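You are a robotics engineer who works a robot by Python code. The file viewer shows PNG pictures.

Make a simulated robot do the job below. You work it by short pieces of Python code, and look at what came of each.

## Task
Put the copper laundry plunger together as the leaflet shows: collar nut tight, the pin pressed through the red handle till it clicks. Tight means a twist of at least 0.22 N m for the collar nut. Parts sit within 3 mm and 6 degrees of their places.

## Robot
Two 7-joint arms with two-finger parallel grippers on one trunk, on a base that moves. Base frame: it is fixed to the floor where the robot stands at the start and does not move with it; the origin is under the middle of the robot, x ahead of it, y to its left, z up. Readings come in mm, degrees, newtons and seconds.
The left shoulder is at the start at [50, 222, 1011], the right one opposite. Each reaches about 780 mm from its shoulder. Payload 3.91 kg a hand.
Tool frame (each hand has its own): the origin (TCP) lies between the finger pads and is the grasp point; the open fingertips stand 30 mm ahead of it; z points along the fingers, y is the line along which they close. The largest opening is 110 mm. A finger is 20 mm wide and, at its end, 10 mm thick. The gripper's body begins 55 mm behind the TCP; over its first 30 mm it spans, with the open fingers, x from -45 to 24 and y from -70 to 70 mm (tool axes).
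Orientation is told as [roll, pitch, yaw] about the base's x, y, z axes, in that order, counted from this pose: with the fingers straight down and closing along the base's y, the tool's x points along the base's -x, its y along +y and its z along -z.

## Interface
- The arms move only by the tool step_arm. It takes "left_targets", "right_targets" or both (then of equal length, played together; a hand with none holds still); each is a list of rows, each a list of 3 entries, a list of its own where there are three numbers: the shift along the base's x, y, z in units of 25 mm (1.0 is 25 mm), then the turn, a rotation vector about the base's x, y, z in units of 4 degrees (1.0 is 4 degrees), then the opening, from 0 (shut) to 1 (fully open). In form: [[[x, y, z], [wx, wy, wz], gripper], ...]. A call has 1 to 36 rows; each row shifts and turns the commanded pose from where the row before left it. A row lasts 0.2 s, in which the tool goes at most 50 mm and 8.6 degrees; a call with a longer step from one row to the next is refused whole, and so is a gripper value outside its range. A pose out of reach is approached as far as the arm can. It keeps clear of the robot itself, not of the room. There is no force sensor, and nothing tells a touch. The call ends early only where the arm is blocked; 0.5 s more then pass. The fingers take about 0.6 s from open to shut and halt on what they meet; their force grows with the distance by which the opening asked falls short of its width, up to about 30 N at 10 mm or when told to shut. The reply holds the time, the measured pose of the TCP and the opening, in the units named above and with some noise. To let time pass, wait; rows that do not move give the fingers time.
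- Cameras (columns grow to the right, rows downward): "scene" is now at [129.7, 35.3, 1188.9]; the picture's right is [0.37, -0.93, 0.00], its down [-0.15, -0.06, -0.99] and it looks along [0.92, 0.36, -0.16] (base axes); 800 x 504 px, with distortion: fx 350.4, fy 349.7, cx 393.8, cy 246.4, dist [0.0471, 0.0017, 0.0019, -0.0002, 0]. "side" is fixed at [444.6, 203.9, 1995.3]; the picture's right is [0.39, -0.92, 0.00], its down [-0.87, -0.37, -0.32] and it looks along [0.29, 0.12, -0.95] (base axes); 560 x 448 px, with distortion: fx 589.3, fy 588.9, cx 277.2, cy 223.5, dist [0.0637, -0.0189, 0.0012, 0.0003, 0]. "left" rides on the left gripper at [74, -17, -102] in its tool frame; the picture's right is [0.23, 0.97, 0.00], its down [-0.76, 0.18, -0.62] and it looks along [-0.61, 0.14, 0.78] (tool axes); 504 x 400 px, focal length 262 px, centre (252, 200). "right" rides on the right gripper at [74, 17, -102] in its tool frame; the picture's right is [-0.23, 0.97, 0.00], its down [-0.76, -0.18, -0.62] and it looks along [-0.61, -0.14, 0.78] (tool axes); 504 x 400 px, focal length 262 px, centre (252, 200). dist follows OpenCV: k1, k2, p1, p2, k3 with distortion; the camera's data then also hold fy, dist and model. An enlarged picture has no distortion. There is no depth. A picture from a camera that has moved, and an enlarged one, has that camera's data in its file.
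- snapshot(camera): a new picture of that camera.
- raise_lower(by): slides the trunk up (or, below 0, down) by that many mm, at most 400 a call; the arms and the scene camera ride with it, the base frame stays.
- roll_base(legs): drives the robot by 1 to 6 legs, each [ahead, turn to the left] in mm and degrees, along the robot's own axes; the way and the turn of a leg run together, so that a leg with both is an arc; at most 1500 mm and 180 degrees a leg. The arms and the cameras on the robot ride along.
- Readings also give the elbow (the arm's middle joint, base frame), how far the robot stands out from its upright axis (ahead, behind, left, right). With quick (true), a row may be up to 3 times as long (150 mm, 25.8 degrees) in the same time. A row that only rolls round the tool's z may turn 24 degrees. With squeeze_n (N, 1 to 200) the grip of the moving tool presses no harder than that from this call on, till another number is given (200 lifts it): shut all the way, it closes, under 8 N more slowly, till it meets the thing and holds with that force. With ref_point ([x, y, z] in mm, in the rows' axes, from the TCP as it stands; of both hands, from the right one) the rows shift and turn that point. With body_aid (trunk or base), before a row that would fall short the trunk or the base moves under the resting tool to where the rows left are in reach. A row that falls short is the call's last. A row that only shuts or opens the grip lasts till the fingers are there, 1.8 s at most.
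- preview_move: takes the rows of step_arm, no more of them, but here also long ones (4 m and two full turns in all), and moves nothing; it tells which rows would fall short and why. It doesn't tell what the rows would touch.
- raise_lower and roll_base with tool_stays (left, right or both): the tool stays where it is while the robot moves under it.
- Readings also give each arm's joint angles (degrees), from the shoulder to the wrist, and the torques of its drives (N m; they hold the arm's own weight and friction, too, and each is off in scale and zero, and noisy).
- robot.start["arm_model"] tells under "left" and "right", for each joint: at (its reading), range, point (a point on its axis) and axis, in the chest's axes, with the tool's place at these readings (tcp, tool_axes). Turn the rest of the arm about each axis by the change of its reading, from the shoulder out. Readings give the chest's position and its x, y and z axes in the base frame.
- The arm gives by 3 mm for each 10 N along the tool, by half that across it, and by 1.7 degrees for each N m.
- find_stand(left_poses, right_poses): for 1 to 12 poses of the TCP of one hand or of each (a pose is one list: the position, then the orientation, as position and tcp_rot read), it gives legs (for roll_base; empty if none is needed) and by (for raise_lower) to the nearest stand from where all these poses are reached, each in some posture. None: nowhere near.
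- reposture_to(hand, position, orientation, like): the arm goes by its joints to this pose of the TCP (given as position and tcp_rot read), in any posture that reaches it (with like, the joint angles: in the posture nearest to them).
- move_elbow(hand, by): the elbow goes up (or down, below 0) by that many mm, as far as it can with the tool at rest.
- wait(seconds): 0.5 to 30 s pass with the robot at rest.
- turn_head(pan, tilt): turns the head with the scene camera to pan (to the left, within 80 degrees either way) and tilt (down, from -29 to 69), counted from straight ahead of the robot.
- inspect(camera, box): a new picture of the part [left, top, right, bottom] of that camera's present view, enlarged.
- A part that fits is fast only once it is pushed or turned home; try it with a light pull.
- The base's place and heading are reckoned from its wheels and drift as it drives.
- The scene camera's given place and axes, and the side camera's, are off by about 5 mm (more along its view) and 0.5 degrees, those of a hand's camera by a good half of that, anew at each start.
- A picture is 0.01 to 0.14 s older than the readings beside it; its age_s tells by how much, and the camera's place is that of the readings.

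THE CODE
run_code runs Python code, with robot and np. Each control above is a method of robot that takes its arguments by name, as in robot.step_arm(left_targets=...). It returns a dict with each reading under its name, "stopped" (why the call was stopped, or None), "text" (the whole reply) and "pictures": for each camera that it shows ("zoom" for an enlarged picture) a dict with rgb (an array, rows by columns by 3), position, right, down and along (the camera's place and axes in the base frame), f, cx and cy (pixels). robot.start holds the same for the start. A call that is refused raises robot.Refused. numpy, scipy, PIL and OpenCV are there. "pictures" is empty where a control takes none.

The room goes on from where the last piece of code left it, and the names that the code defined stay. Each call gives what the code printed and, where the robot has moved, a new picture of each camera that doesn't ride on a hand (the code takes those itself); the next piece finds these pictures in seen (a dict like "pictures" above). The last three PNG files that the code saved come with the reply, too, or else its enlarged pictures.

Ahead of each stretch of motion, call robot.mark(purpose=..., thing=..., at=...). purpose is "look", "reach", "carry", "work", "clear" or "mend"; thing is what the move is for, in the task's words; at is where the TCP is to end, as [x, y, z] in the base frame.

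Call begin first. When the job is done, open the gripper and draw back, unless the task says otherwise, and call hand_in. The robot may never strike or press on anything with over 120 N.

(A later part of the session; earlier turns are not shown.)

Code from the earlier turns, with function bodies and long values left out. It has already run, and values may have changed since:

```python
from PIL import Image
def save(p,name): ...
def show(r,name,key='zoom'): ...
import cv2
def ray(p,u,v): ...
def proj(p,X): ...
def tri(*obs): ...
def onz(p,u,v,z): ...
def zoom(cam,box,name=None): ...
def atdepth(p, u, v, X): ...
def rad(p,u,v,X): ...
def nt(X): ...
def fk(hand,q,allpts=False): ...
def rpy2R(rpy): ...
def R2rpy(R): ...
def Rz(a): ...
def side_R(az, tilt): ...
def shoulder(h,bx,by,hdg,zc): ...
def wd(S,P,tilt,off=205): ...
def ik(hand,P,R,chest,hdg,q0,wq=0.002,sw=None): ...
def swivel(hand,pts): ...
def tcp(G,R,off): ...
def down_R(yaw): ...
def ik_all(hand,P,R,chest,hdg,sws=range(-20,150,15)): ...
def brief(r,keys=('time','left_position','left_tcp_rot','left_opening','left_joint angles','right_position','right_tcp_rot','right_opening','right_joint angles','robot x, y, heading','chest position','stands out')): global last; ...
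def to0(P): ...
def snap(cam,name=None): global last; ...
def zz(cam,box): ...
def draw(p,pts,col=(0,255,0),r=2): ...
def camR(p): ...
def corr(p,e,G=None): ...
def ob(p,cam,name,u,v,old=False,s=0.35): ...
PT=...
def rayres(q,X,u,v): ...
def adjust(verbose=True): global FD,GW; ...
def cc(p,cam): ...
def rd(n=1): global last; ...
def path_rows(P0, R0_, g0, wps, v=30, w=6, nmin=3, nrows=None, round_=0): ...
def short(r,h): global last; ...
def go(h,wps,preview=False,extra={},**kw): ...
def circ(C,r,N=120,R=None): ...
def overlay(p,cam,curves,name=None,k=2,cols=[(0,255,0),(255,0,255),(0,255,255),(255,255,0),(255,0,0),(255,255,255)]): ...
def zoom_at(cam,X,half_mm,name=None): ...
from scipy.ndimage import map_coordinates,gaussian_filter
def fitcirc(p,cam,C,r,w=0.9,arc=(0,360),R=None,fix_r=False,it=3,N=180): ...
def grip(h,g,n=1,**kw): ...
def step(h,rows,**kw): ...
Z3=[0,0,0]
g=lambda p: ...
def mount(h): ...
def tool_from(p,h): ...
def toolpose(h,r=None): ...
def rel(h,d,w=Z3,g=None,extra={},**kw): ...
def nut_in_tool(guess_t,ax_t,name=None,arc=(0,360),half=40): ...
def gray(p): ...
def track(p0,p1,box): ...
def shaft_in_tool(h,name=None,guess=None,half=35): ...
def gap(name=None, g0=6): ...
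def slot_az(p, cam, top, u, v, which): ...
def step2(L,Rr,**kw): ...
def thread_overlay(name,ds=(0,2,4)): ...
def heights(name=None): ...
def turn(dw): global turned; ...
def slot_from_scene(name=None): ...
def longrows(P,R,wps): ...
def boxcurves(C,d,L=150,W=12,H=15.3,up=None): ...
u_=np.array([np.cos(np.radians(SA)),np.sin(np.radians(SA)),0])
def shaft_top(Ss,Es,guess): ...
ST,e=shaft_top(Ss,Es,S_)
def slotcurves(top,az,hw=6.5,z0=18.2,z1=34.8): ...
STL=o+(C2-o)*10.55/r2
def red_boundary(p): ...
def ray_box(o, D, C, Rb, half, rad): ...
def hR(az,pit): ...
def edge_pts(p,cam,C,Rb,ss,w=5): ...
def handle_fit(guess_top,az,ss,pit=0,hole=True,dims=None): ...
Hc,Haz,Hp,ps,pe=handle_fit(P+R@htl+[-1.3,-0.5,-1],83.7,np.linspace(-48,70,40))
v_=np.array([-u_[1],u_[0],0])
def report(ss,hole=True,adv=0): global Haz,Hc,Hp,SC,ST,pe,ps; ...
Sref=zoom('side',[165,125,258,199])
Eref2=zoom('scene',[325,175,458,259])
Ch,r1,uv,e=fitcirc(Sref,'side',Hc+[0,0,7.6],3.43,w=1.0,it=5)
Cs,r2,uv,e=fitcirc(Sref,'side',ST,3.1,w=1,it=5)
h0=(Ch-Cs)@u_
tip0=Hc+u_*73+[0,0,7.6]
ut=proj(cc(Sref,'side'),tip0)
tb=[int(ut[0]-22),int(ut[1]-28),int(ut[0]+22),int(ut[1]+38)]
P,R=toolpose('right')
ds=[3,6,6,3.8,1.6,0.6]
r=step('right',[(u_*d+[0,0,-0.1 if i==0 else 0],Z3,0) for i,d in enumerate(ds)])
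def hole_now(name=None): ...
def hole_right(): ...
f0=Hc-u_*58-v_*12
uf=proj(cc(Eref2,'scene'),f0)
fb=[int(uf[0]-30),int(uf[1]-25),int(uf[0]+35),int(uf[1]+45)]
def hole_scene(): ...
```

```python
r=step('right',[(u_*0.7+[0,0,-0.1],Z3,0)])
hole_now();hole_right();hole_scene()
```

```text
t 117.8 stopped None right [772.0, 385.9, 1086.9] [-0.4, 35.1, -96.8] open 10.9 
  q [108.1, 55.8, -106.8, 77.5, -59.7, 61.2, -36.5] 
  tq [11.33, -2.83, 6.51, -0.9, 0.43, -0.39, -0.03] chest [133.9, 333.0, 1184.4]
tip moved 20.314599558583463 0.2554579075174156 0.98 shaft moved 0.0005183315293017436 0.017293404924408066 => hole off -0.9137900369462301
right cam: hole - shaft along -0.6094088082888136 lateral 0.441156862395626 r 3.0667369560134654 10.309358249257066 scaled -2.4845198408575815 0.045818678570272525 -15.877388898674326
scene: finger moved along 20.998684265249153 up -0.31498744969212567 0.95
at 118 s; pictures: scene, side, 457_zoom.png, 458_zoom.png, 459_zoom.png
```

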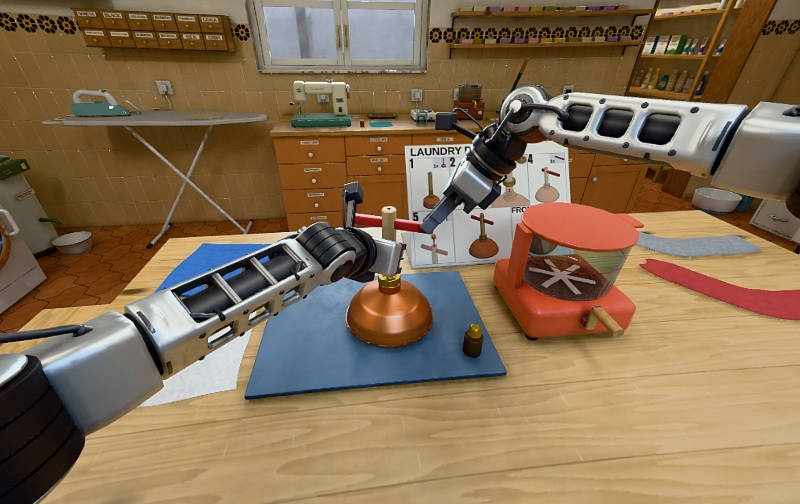

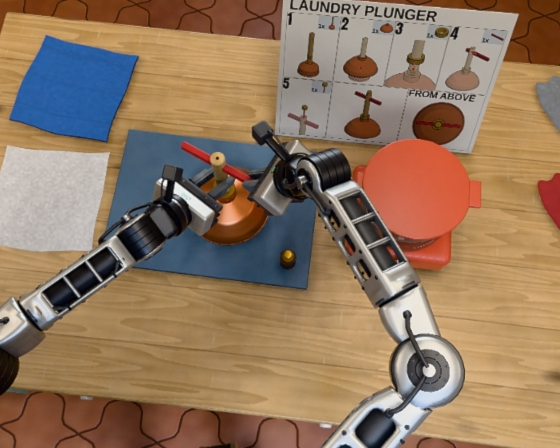

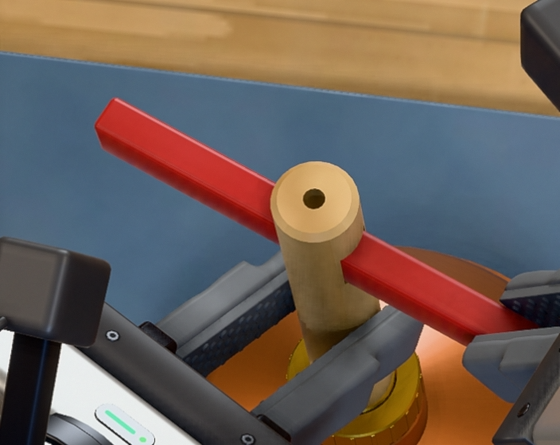

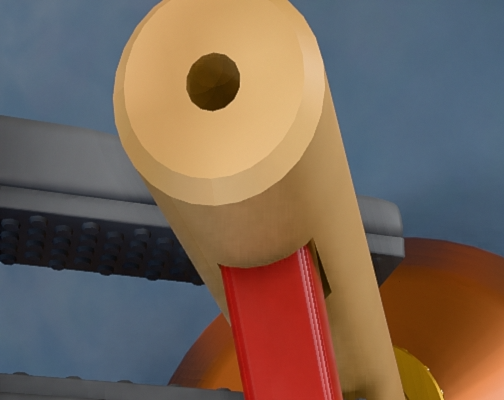

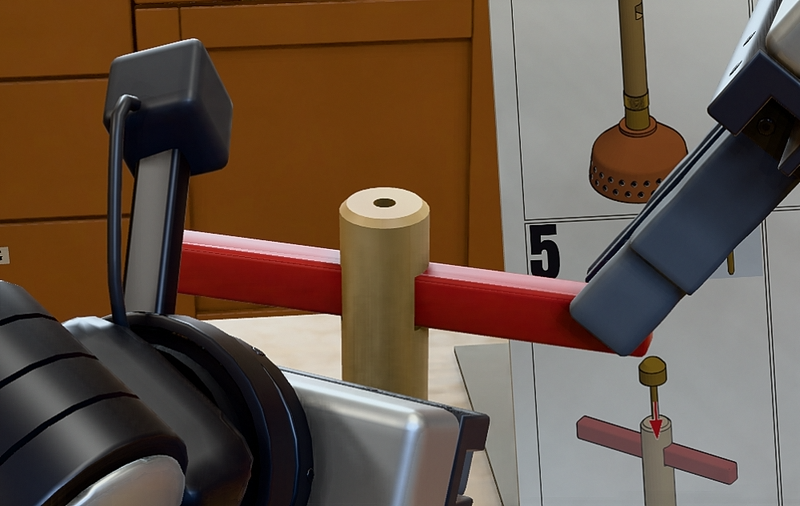

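```python
P,R=toolpose('right')
robot.mark(purpose='clear',thing='red handle',at=(P-u_*30).tolist())
r=step('right',[(Z3,Z3,0.24)])
PA=66;PTILT=66;Rp=side_R(PA,PTILT);up_=np.array([np.cos(np.radians(PA)),np.sin(np.radians(PA)),0])
pinbot=PT['pin']-[0,0,18.2]
corner=pinbot-up_*5+[0,0,1.0]
gp=corner-Rp@np.array([-10,0,30.]);prep=gp-Rp[:,2]*8+[0,0,32]
wps=[(P-u_*35+[0,0,4],R,0.3),(np.array([725,292,1020.]),side_R(72,62),0.34),(prep,Rp,0.34)]
go('right',wps+[(gp,Rp,0.34)],preview=True,round_=0.7)
robot.mark(purpose='reach',thing='pin',at=prep.tolist())
r=go('right',wps,v=26,round_=0.7)
def handle_ends(name=None):
    p=zoom('side',[170,128,275,212],name);q=cc(p,'side');im=gaussian_filter(np.asarray(p['rgb']).astype(float),(0.7,0.7,0))
    Cs2,r2,uv,e=fitcirc(p,'side',ST,3.1,w=1.5,it=5);out=[]
    for k,zz_ in((1,-19.8-0.6),(-1,-34.8+0.6)):
        ss=np.linspace(68,80,241);es=[]
        for lat in(-3,-1.5,0,1.5,3):
            uv=proj(q,Cs2+[0,0,zz_]+v_*lat+u_*k*ss[:,None]);val=np.stack([map_coordinates(im[...,c],[uv[:,1],uv[:,0]],order=1) for c in range(3)],-1)
            es.append(ss[np.linalg.norm(np.gradient(val,axis=0),axis=1).argmax()])
        out.append(np.median(es))
    print('ends',out,'off',(out[0]-out[1])/2);return p
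handle_ends('a.png');hole_now()
Rx=zoom_at('right',PT['pin']-[0,0,8],30);overlay(Rx,'right',[circ(PT['pin'],6.3),circ(pinbot,10.7),circ(pinbot+[0,0,13],10.7),circ(PT['pin']-[0,0,22.3],15.8)],'b.png')
Ex=zoom('scene',[325,175,458,259],'c.png')
```

```text
t 118.4 stopped None right [772.6, 386.9, 1087.4] [-0.4, 35.1, -96.8] open 27.2 
  q [108.0, 55.7, -106.7, 77.4, -59.7, 61.3, -36.5] 
  tq [11.4, -1.83, 6.12, -0.82, 0.35, -0.38, -0.04] chest [133.9, 333.0, 1184.4]
10 rows: every row is in reach
t 121.0 stopped None right [718.7, 298.7, 960.8] [0.3, 23.7, -114.0] open 36.7 
  q [107.0, 71.1, -120.1, 102.3, -85.4, 51.5, -5.8] 
  tq [8.41, -2.01, 6.47, -0.27, 0.07, -0.49, -0.01] chest [135.2, 332.3, 1183.4]
  err [ 0.78  1.26 -0.77] [-0.27 -0.12 -0.04]
ends [np.float64(74.2), np.float64(75.5)] off -0.6499999999999986
tip moved 20.4952100397489 0.41396144076185193 0.97 shaft moved -0.003920654812861045 0.027481456075768247 => hole off -0.7287405694386294
at 121 s; pictures: scene, side, a.png, b.png, c.png
```

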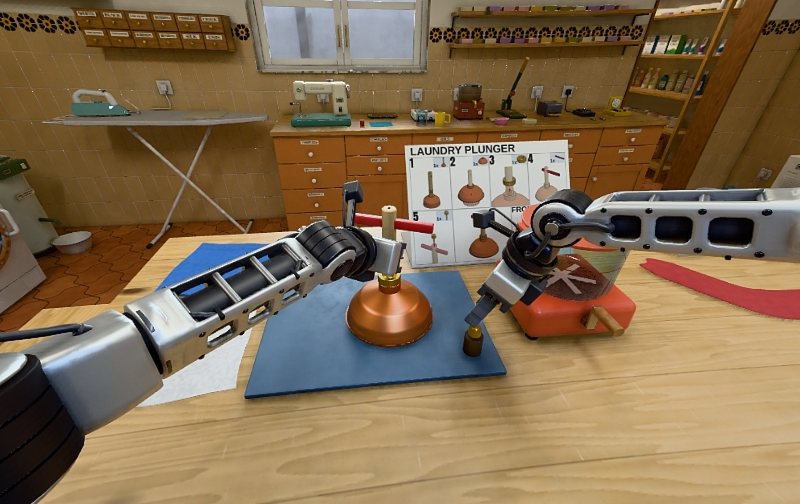

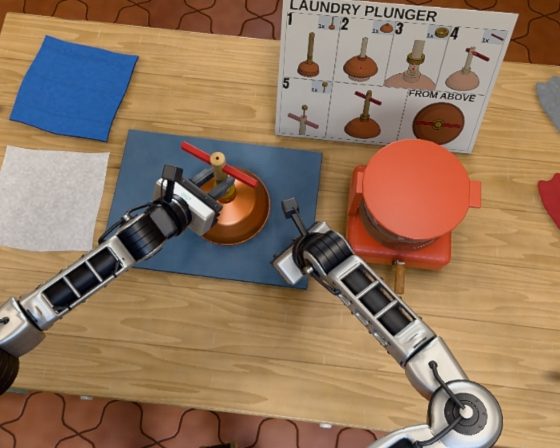

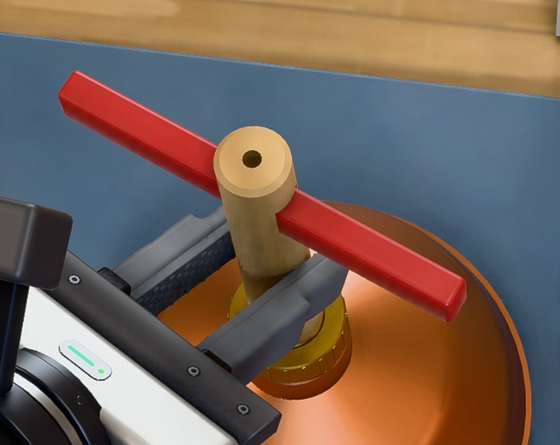

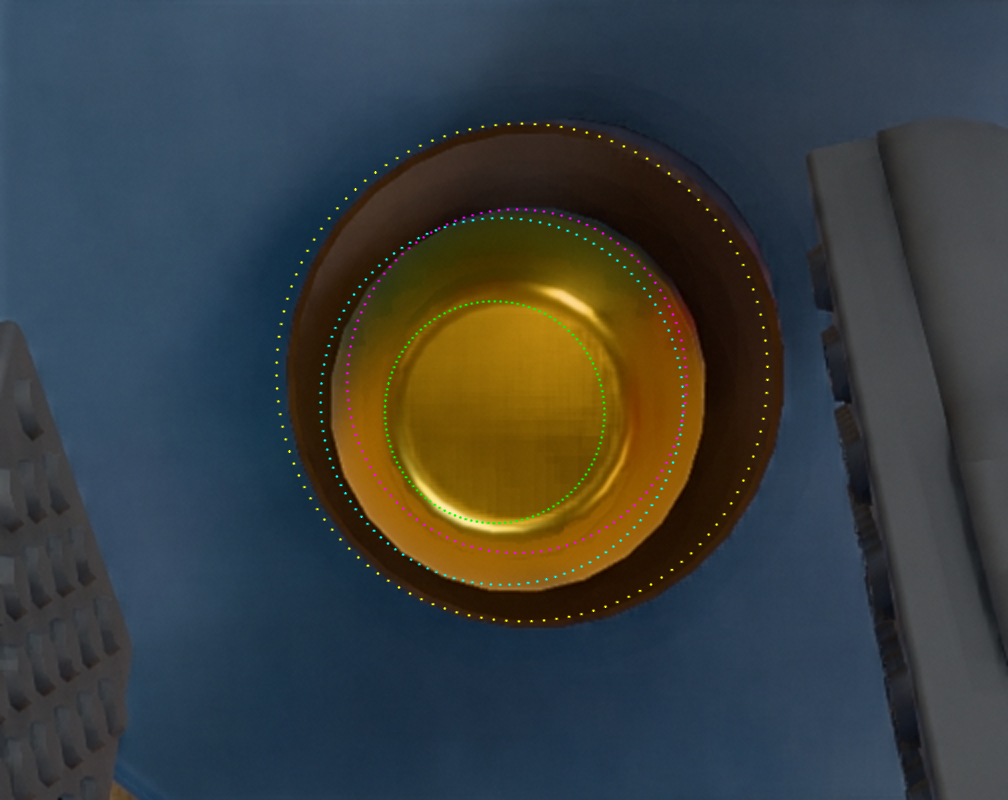

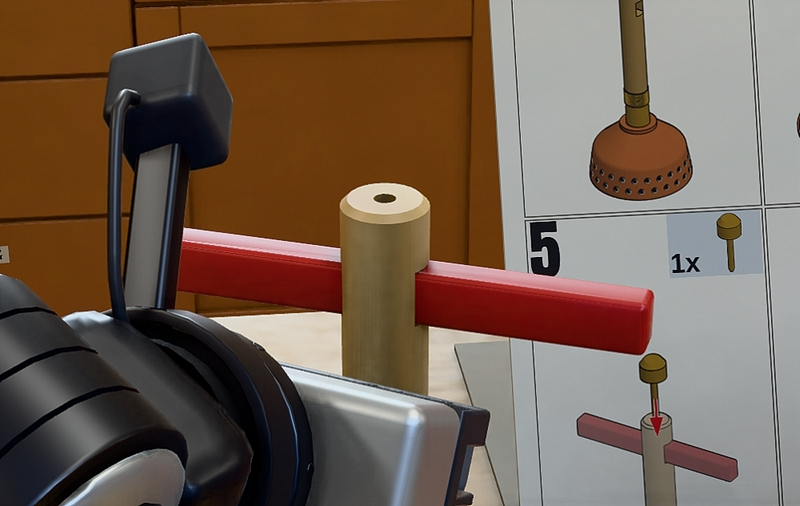

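```python
P,R=toolpose('right')
Cp,r1,uv,e=fitcirc(Rx,'right',pinbot+[0,0,13]+R[:,1]*0.8,10.9,w=0.8,it=5,arc=(130,290));print(Cp,r1,e)
Ex=zoom_at('scene',PT['pin']+[0,0,5],40)
fing=[P+R@np.array([x,y,30]) for x in np.linspace(-10,10,11) for y in (-19.1,19.1)]
overlay(Ex,'scene',[circ(PT['pin'],6.3),circ(pinbot,10.9),fing,circ(PT['pin']-[0,0,22.3],15.8)],'a.png');
```

```text
[720.96 307.24 902.78] 10.967624430905659 0.021121898035333556
at 121 s; pictures: a.png
```

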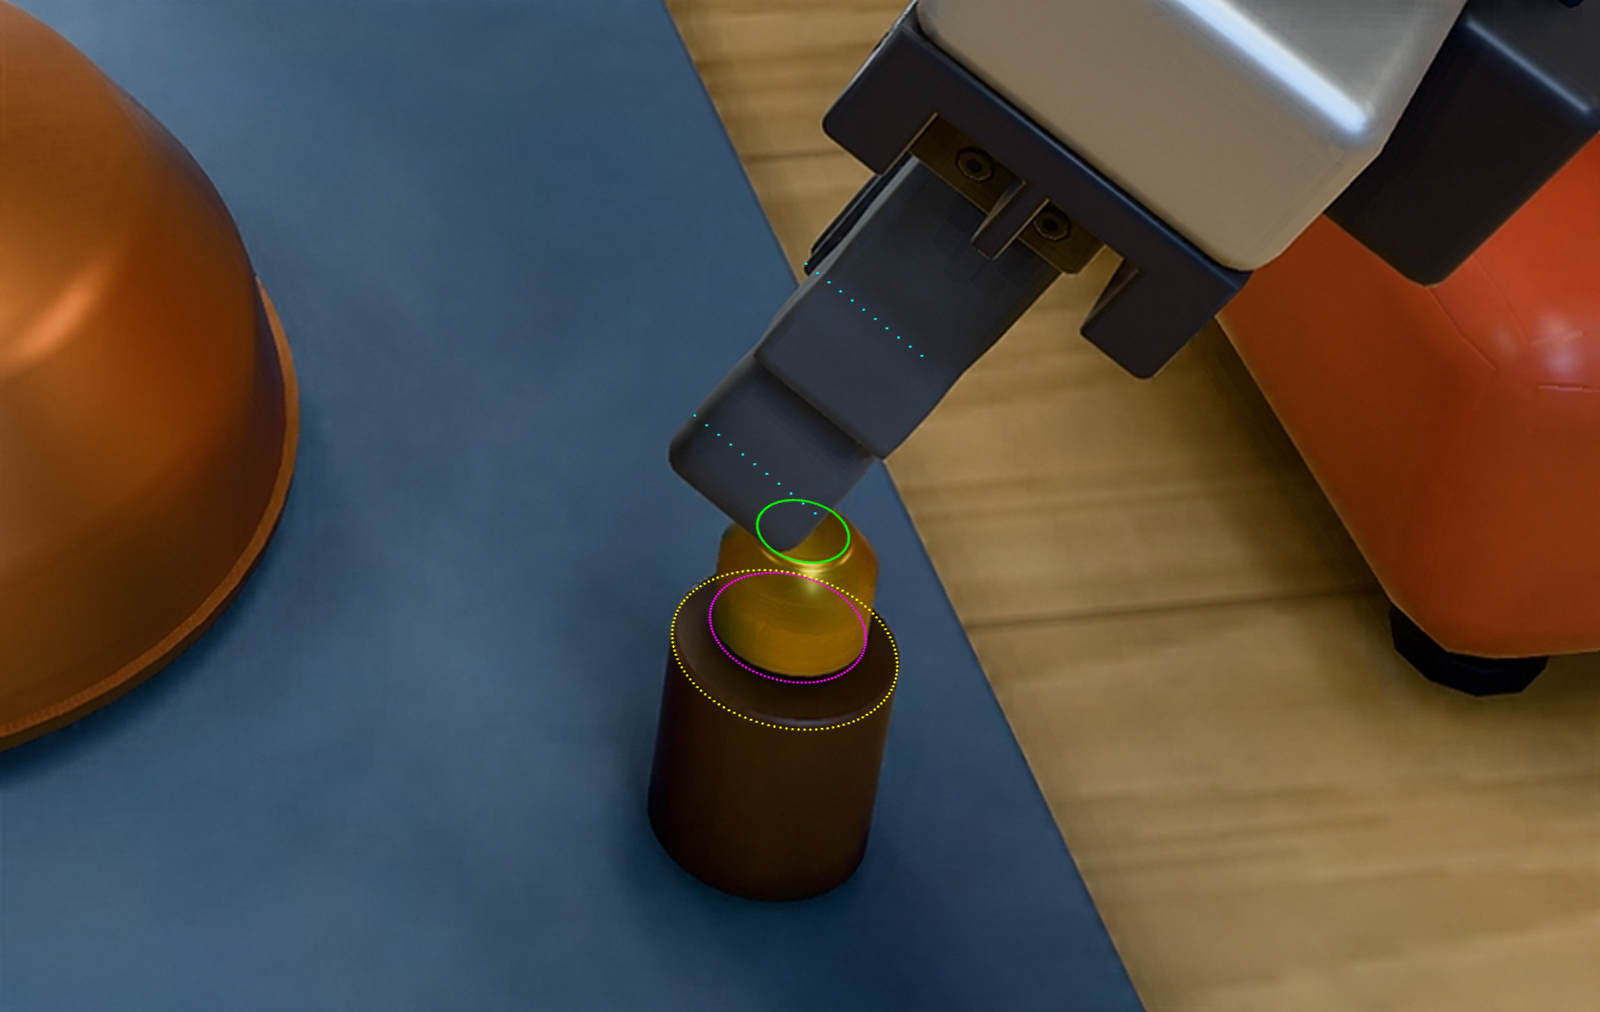

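```python
tg=gp+[0.65,-0.6,1.5]
robot.mark(purpose='reach',thing='pin',at=tg.tolist())
r=go('right',[(tg,Rp,0.28)],v=12)
P,R=toolpose('right')
Rx=zoom_at('right',PT['pin']-[0,0,8],28);Cp,r1,uv,e=fitcirc(Rx,'right',np.array([721,307.2,902.8]),10.95,w=1.5,it=6,arc=(130,290));print(Cp,r1,e,'in tool',R.T@(Cp-P))
overlay(Rx,'right',[circ(Cp,r1)],'b.png')
Ex=zoom_at('scene',PT['pin']+[0,0,5],40)
fing=[P+R@np.array([x,y,30]) for x in np.linspace(-10,10,11) for y in (-16.1,16.1)]
overlay(Ex,'scene',[circ(PT['pin'],6.3),circ(pinbot,10.9),fing],'a.png',k=1);
```

```text
t 122.4 stopped None right [717.7, 298.3, 925.5] [-0.1, 24.3, -114.1] open 31.0 
  q [101.8, 69.8, -121.0, 100.4, -86.7, 45.6, -6.2] 
  tq [8.89, -1.9, 5.84, 0.03, -0.06, -0.46, 0.07] chest [135.2, 332.3, 1183.4]
  err [ 0.25 -0.24  1.92] [ 0.26 -0.05 -0.08]
[721.62 308.09 902.8 ] 11.047739292471075 0.019930783623903103 in tool [-0.99 -0.07 24.63]
at 122 s; pictures: scene, side, b.png, a.png
```

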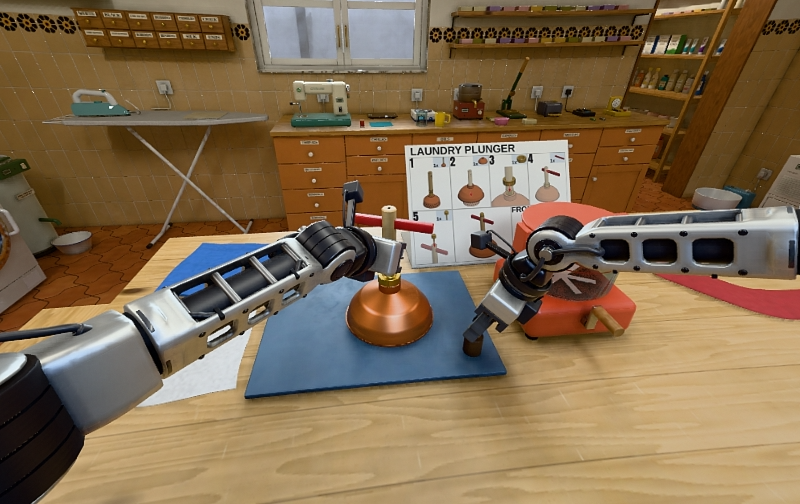

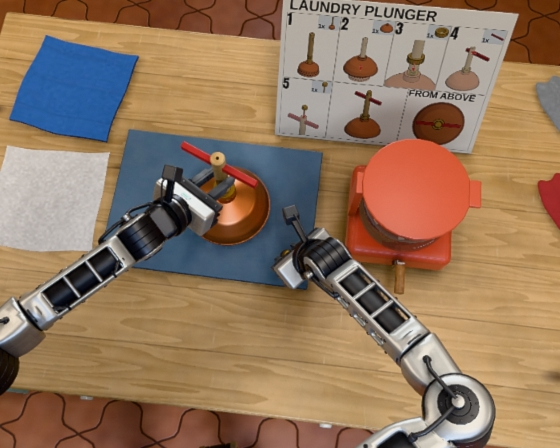

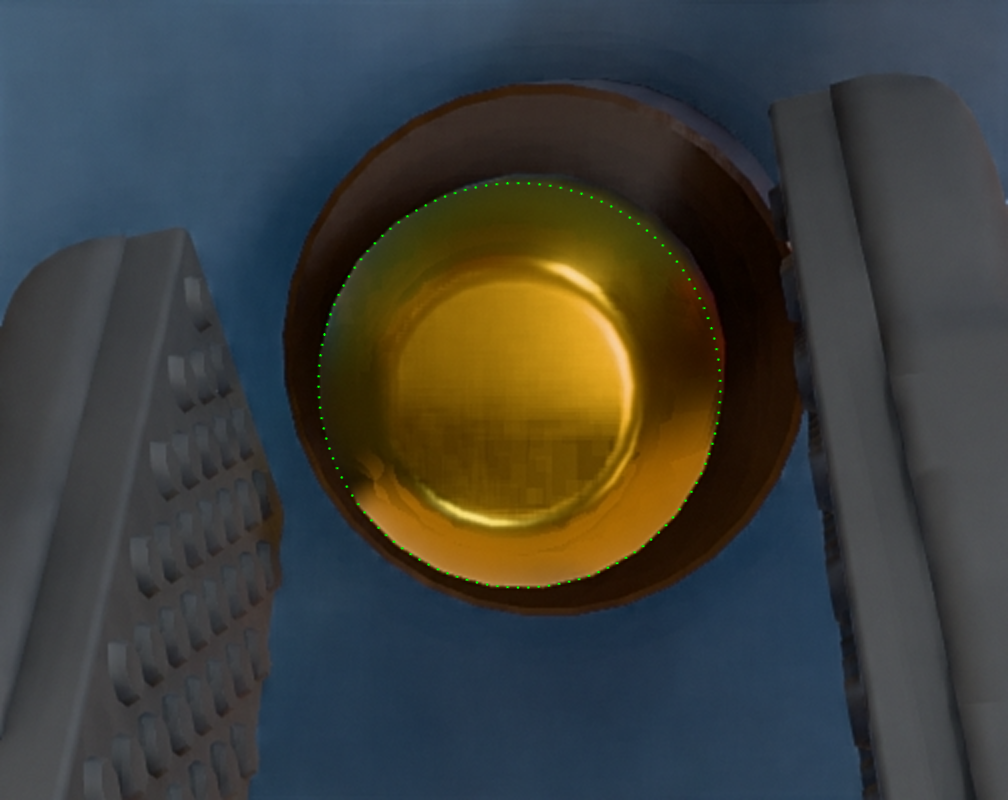

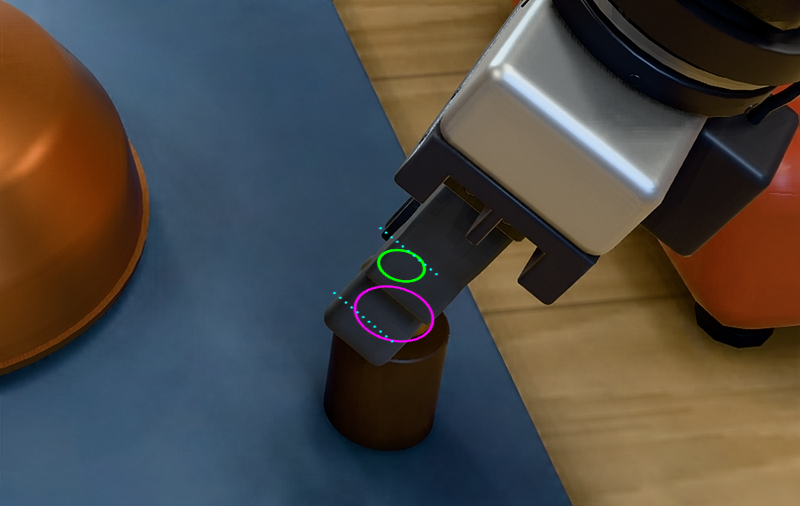

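```python
r=step('right',[(Z3,Z3,0.0)])
P,R=toolpose('right')
Rx=zoom_at('right',PT['pin']-[0,0,8],28);Cp,r1,uv,e=fitcirc(Rx,'right',np.array([721.6,308.1,905.3]),10.9,w=1.0,it=6,arc=(215,280),fix_r=True);print(Cp,r1,e,'in tool',R.T@(Cp-P));Rpin0=Rx
ptl=R.T@(Cp-[0,0,13]-P);pax=R.T@np.array([0,0,1.])
Ro=Rz(80-PA)@R
over=ST+[0,0,51]-Ro@ptl
wps=[(P+[0,0,75],R,0),(np.array([738,345,over[2]-12]),Rz(9)@R,0),(np.array([765,425,over[2]+4]),Ro,0),(over,Ro,0)]
go('right',wps+[(over-[0,0,54],Ro,0)],preview=True,round_=0.8)
robot.mark(purpose='carry',thing='pin',at=over.tolist())
r=go('right',wps,v=28,round_=0.8);short(r,'left')
P,R=toolpose('right');HB=P+R@ptl;print('head bottom',HB)
Ex=zoom_at('scene',ST+[0,0,25],40);overlay(Ex,'scene',[circ(HB,10.9),circ(HB-[0,0,38],2.8),circ(ST,3.1)],'a.png')
Rx=zoom_at('right',HB,28,'b.png');Lx=snap('left','c.png')
```

```text
t 123.0 stopped None right [719.1, 299.6, 924.8] [-0.1, 24.3, -114.1] open 20.8 
  q [101.7, 69.7, -121.0, 100.4, -86.7, 45.6, -6.1] 
  tq [8.61, -1.07, 6.07, -0.08, 0.05, -0.39, -0.06] chest [135.2, 332.3, 1183.4]
[721.4  309.05 905.3 ] 10.9 0.019831253472892385 in tool [-0.34 -0.08 23.04]
16 rows: every row is in reach
t 126.5 stopped None right [780.8, 457.5, 1167.7] [-0.3, 24.0, -100.1] open 20.8 
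  q [112.8, 32.9, -103.1, 52.8, -62.8, 80.2, -28.7] 
  tq [14.72, -1.1, 4.82, -0.77, 0.14, -0.48, 0.08] chest [134.2, 333.0, 1184.7]
  err [ 1.46  0.22 -1.94] [-0.21  0.26  0.03]
t 126.5 stopped None left [766.6, 470.8, 1015.2] [-0.3, 62.9, 164.9] open 24.2 
  q [76.4, -11.6, -83.7, 47.9, 49.5, -27.4, -152.3] 
  tq [15.22, -1.36, 5.17, 1.85, -0.19, 0.93, -0.1] chest [134.2, 333.0, 1184.7]
head bottom [ 781.76  467.06 1134.94]
at 126 s; pictures: scene, side, a.png, b.png, c.png
```

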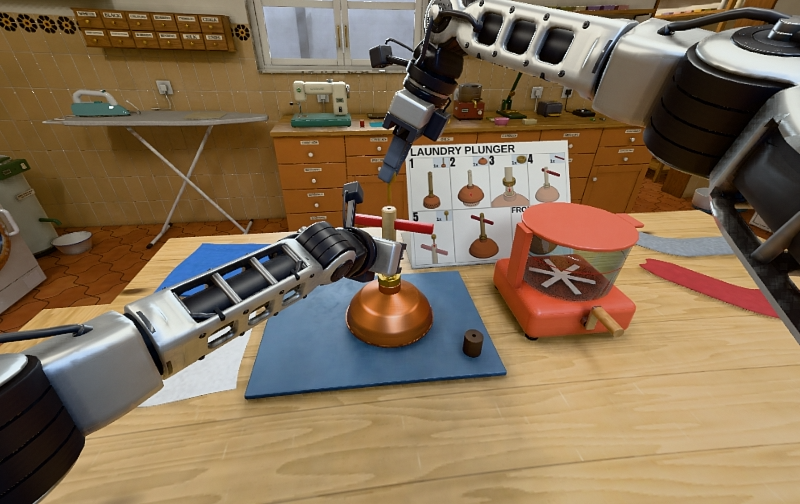

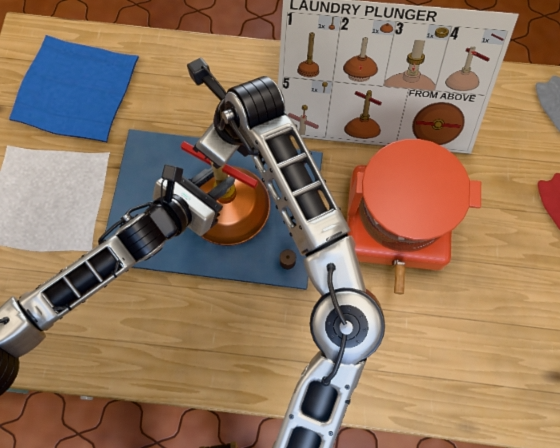

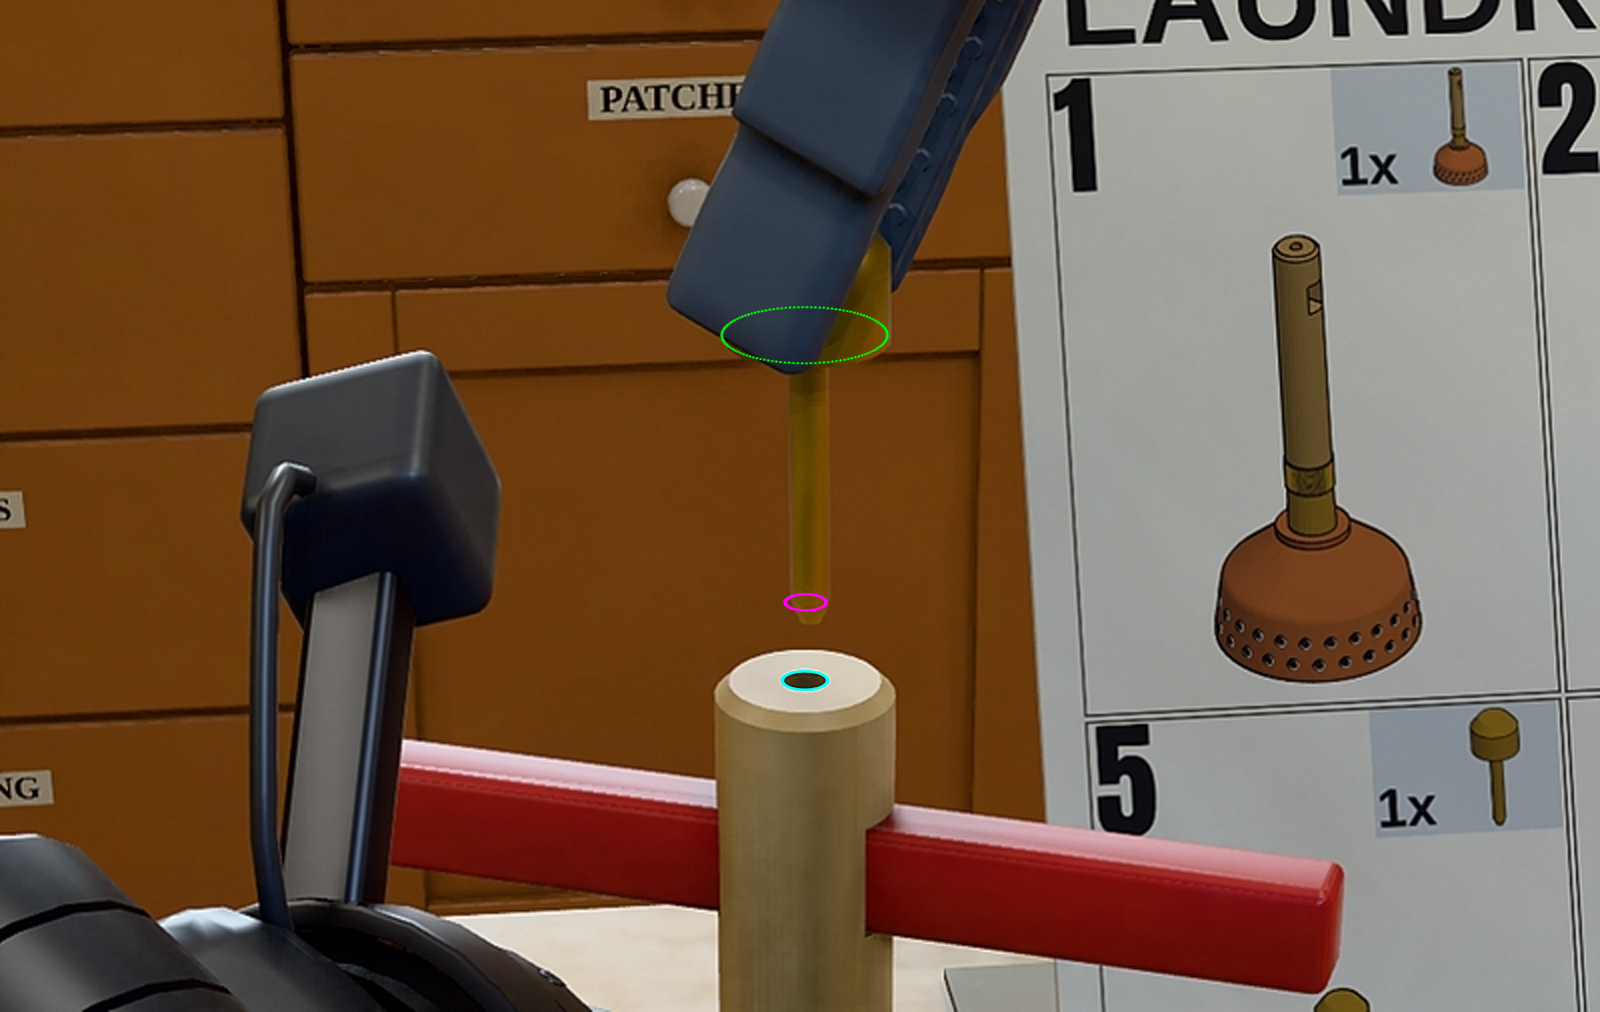

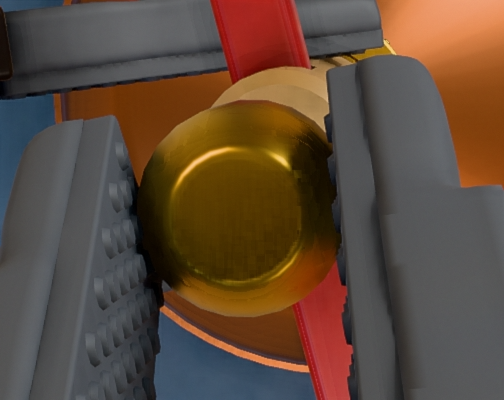

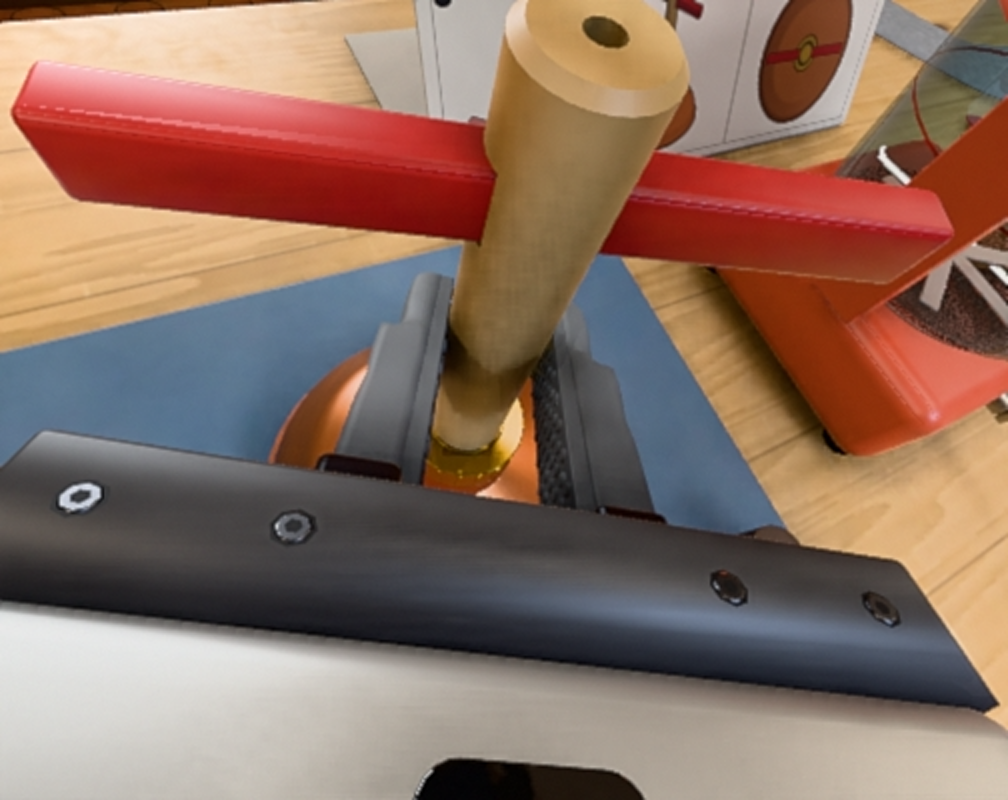

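```python
P,R=tool_from(Rx,'right')
Cs3,r3,uv,e=fitcirc(Rx,'right',ST+[1,0.3,0],10.55,w=1.2,it=6,arc=(55,120),fix_r=True);print('shaft in right cam',Cs3,e)
Cp,r1,uv,e=fitcirc(Rx,'right',HB+[0,0,13],10.9,w=1.0,it=6,arc=(225,295),fix_r=True);print('head',Cp,e,'offset',Cp-Cs3)
overlay(Rx,'right',[circ(Cs3,10.55),circ(Cs3-[0,0,2],12.5),circ(Cp,10.9)],'c.png')
```

```text
shaft in right cam [ 781.51  467.19 1085.92] 0.040320721994033804
head [ 781.79  467.14 1147.94] 0.020077283012681413 offset [ 0.28 -0.05 62.02]
at 126 s; pictures: c.png
```

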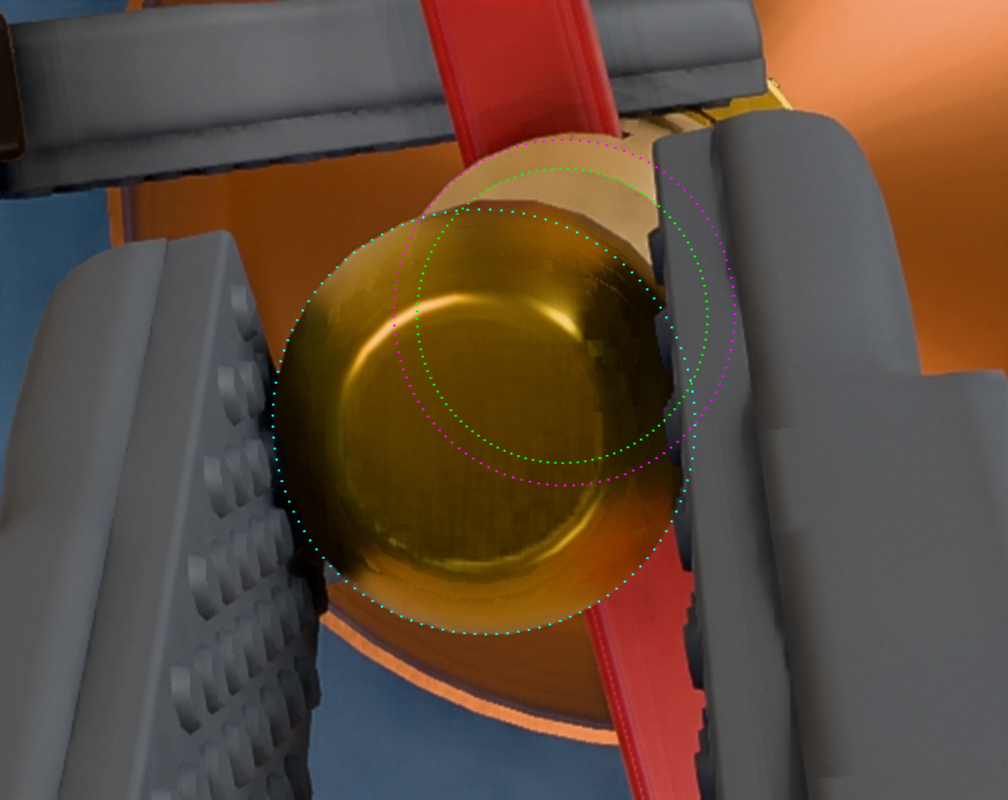

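```python
robot.mark(purpose='carry',thing='pin',at=(P+[-0.3,0.5,-6]).tolist())
r=step('right',[([-0.3,0.5,-2],Z3,0),([0,0,-2.5],Z3,0),([0,0,-1.5],Z3,0)])
Ep=zoom('scene',[355,170,421,212]);Lp=zoom('left',[260,0,344,67])
save({'rgb':cv2.resize(np.asarray(Ep['rgb']).astype(np.uint8)[200:506,250:560],None,fx=3,fy=3,interpolation=cv2.INTER_CUBIC)},'a.png')
save({'rgb':cv2.resize(np.asarray(Lp['rgb']).astype(np.uint8),None,fx=2,fy=2,interpolation=cv2.INTER_CUBIC)},'b.png')
print(proj(cc(Ep,'scene'),ST),proj(cc(Lp,'left'),STL))
```

```text
t 127.3 stopped None right [779.2, 457.9, 1162.4] [-0.3, 24.0, -100.2] open 20.8 
  q [112.4, 33.5, -103.3, 54.2, -63.1, 79.2, -28.2] 
  tq [14.23, -1.1, 4.94, -0.92, 0.17, -0.46, 0.05] chest [134.2, 333.0, 1184.7]
[410.73 463.42] [255.13  92.62]
at 127 s; pictures: scene, side, a.png, b.png
```

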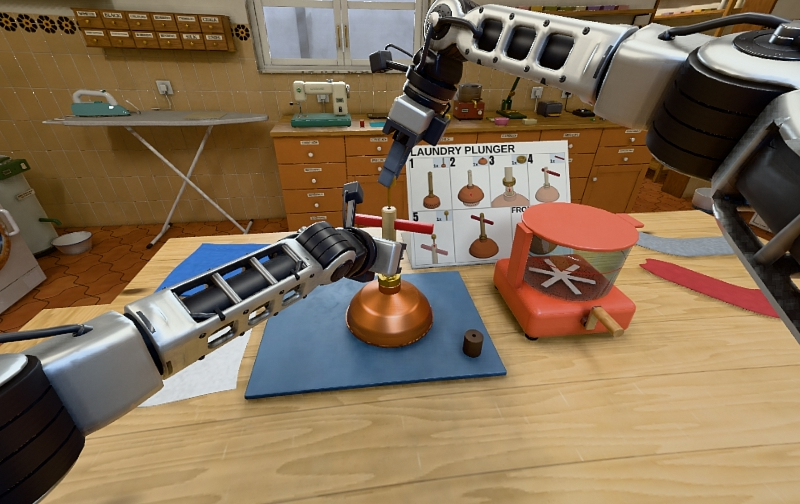

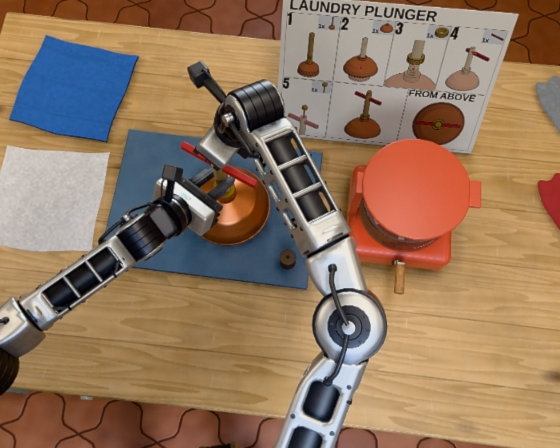

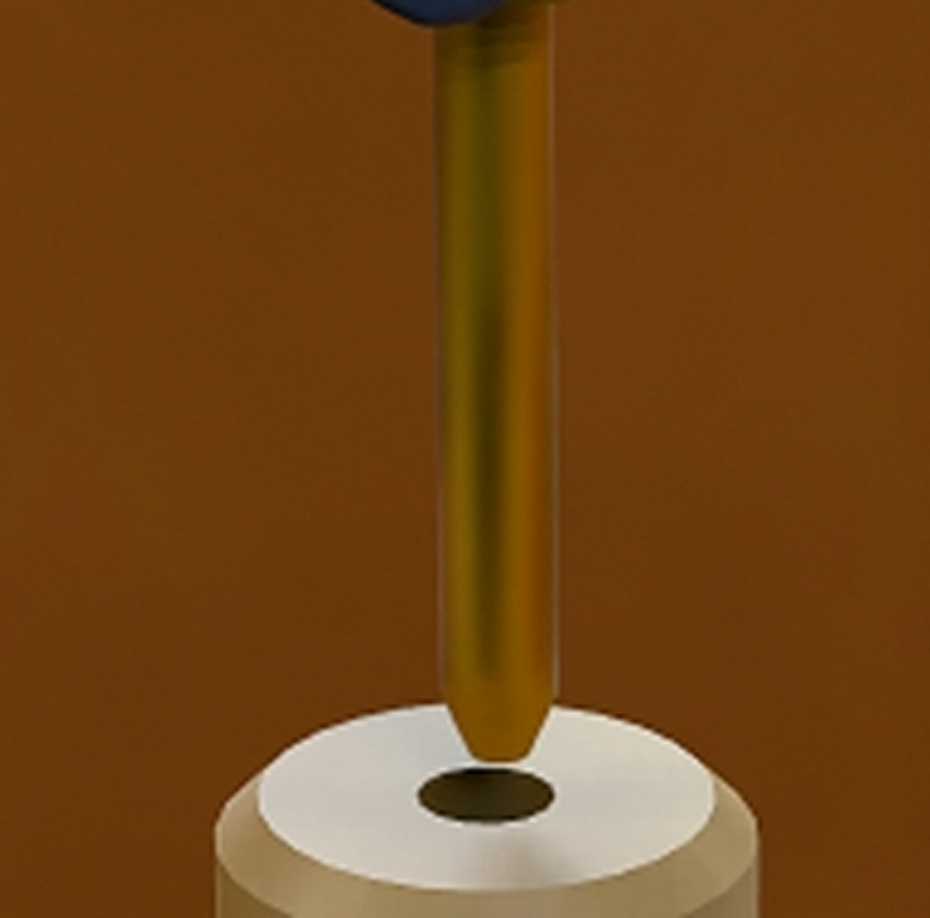

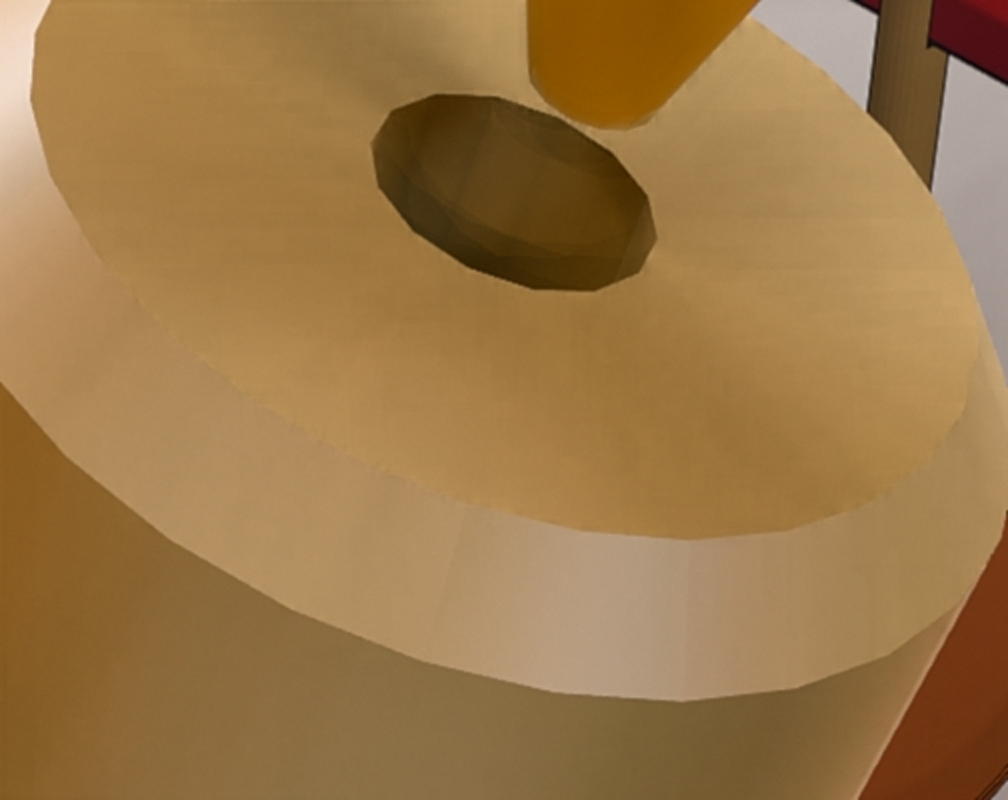

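```python
def reltri(obs,H):
    A=[];bb=[]
    for p,c,uvh,uvt in obs:
        q=cc(p,c);J=np.stack([proj(q,H+e)-proj(q,H) for e in np.eye(3)],1);s=np.linalg.norm(J,2)
        A.append(J/s);bb.append((np.array(uvt)-uvh)/s)
    x,res,_,_=np.linalg.lstsq(np.vstack(A),np.concatenate(bb),rcond=None);return x,res
d,res=reltri([(Ep,'scene',np.array([486,796])/3,np.array([501,752])/3),(Lp,'left',np.array([513,190])/2,np.array([597,85])/2)],ST);print(d,res)
P,R=toolpose('right')
robot.mark(purpose='work',thing='pin',at=(P+[-d[0],-d[1],-14]).tolist())
cx=np.clip(-d[:2],-1,1)
r=step('right',[([cx[0],cx[1],-1.0],Z3,0),([0,0,-1.5],Z3,0),([0,0,-2.5],Z3,0),([0,0,-3.5],Z3,0),([0,0,-3.5],Z3,0),([0,0,-2],Z3,0)]);short(r,'left')
Ep=zoom('scene',[345,170,445,240],'a.png');Lp=zoom('left',[260,0,344,67],'b.png')
```

```text
[-0.41 -0.79  2.44] [0.]
t 128.9 stopped None right [779.7, 457.3, 1148.6] [-0.3, 24.0, -100.2] open 20.8 
  q [111.2, 34.3, -103.4, 55.8, -63.6, 77.6, -27.9] 
  tq [13.85, -1.03, 5.1, -0.91, 0.16, -0.48, 0.03] chest [134.2, 333.0, 1184.7]
t 128.9 stopped None left [766.6, 470.9, 1015.2] [-0.3, 62.9, 164.9] open 24.2 
  q [76.4, -11.6, -83.7, 47.9, 49.5, -27.4, -152.3] 
  tq [15.33, -1.61, 5.16, 1.7, -0.27, 0.83, -0.07] chest [134.2, 333.0, 1184.7]
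at 129 s; pictures: scene, side, a.png, b.png
```

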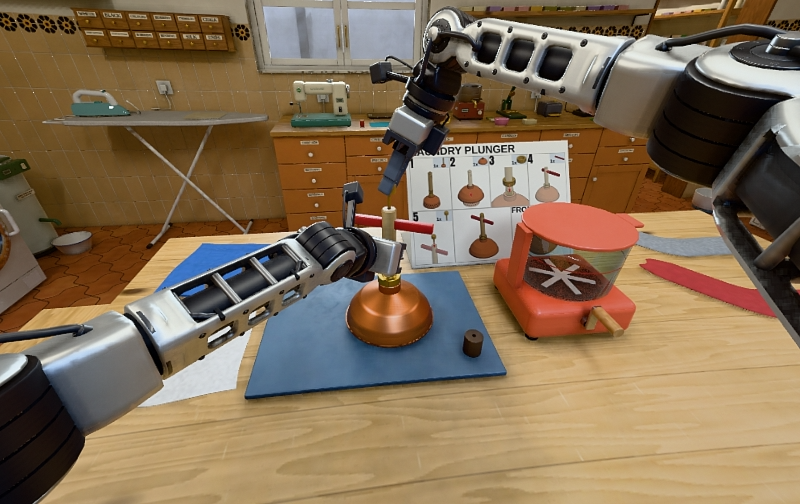

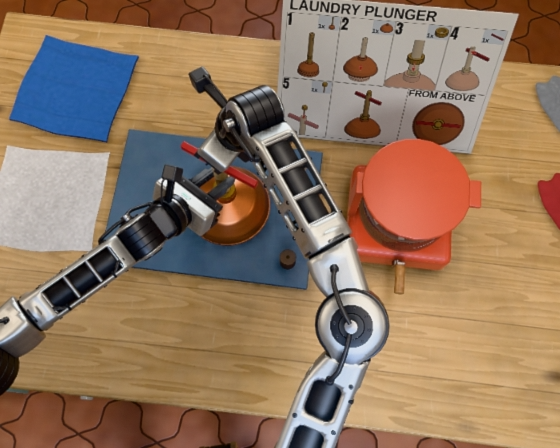

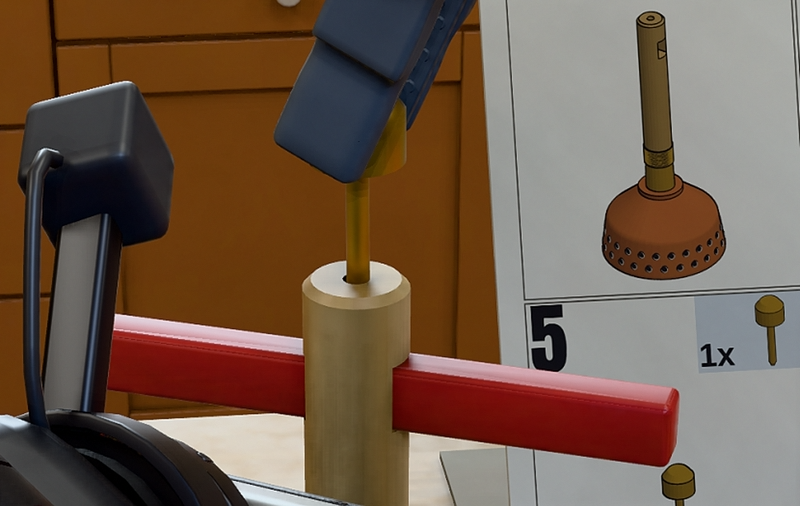

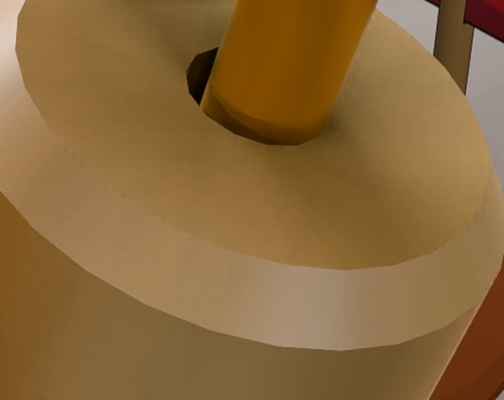

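```python
E_a=Ep;Rr_a=zoom('right',[215,120,299,187])
r=step('right',[([0,0.4,-2],Z3,0),([0,0,-3],Z3,0),([0,0,-3.5],Z3,0),([0,0,-4.5],Z3,0),([0,0,-4.5],Z3,0),([0,0,-2.5],Z3,0)]);short(r,'left')
Ep=zoom('scene',[345,170,445,240],'a.png');Lp=zoom('left',[235,0,365,103],'b.png');Rr_b=zoom('right',[215,120,299,187])
print('finger',track(E_a,Ep,[270,90,400,190]),'handle end',track(E_a,Ep,[640,375,700,455]),'px/mm',Ep['f']/570)
Image.fromarray(np.hstack([Rr_a['rgb'],Rr_b['rgb']]).astype(np.uint8)).save('c.png')
```

```text
t 130.2 stopped None right [780.5, 458.1, 1136.1] [0.1, 24.3, -100.1] open 20.8 
  q [110.0, 35.4, -103.5, 57.9, -64.3, 75.4, -27.3] 
  tq [8.62, -2.7, 2.53, -0.19, 0.01, -0.03, 0.08] chest [133.4, 332.2, 1185.3]
t 130.2 stopped None left [766.5, 470.9, 1015.2] [-0.2, 63.0, 164.8] open 24.2 
  q [76.4, -11.7, -83.8, 47.7, 49.8, -27.3, -152.6] 
  tq [15.36, -2.39, 5.21, 2.26, -0.14, 0.95, -0.13] chest [133.4, 332.2, 1185.3]
finger (array([-1.23, 57.08], dtype=float32), 0.94) handle end (array([-1.33,  1.44], dtype=float32), 1.0) px/mm 4.438421052631579
at 130 s; pictures: scene, side, a.png, b.png, c.png
```

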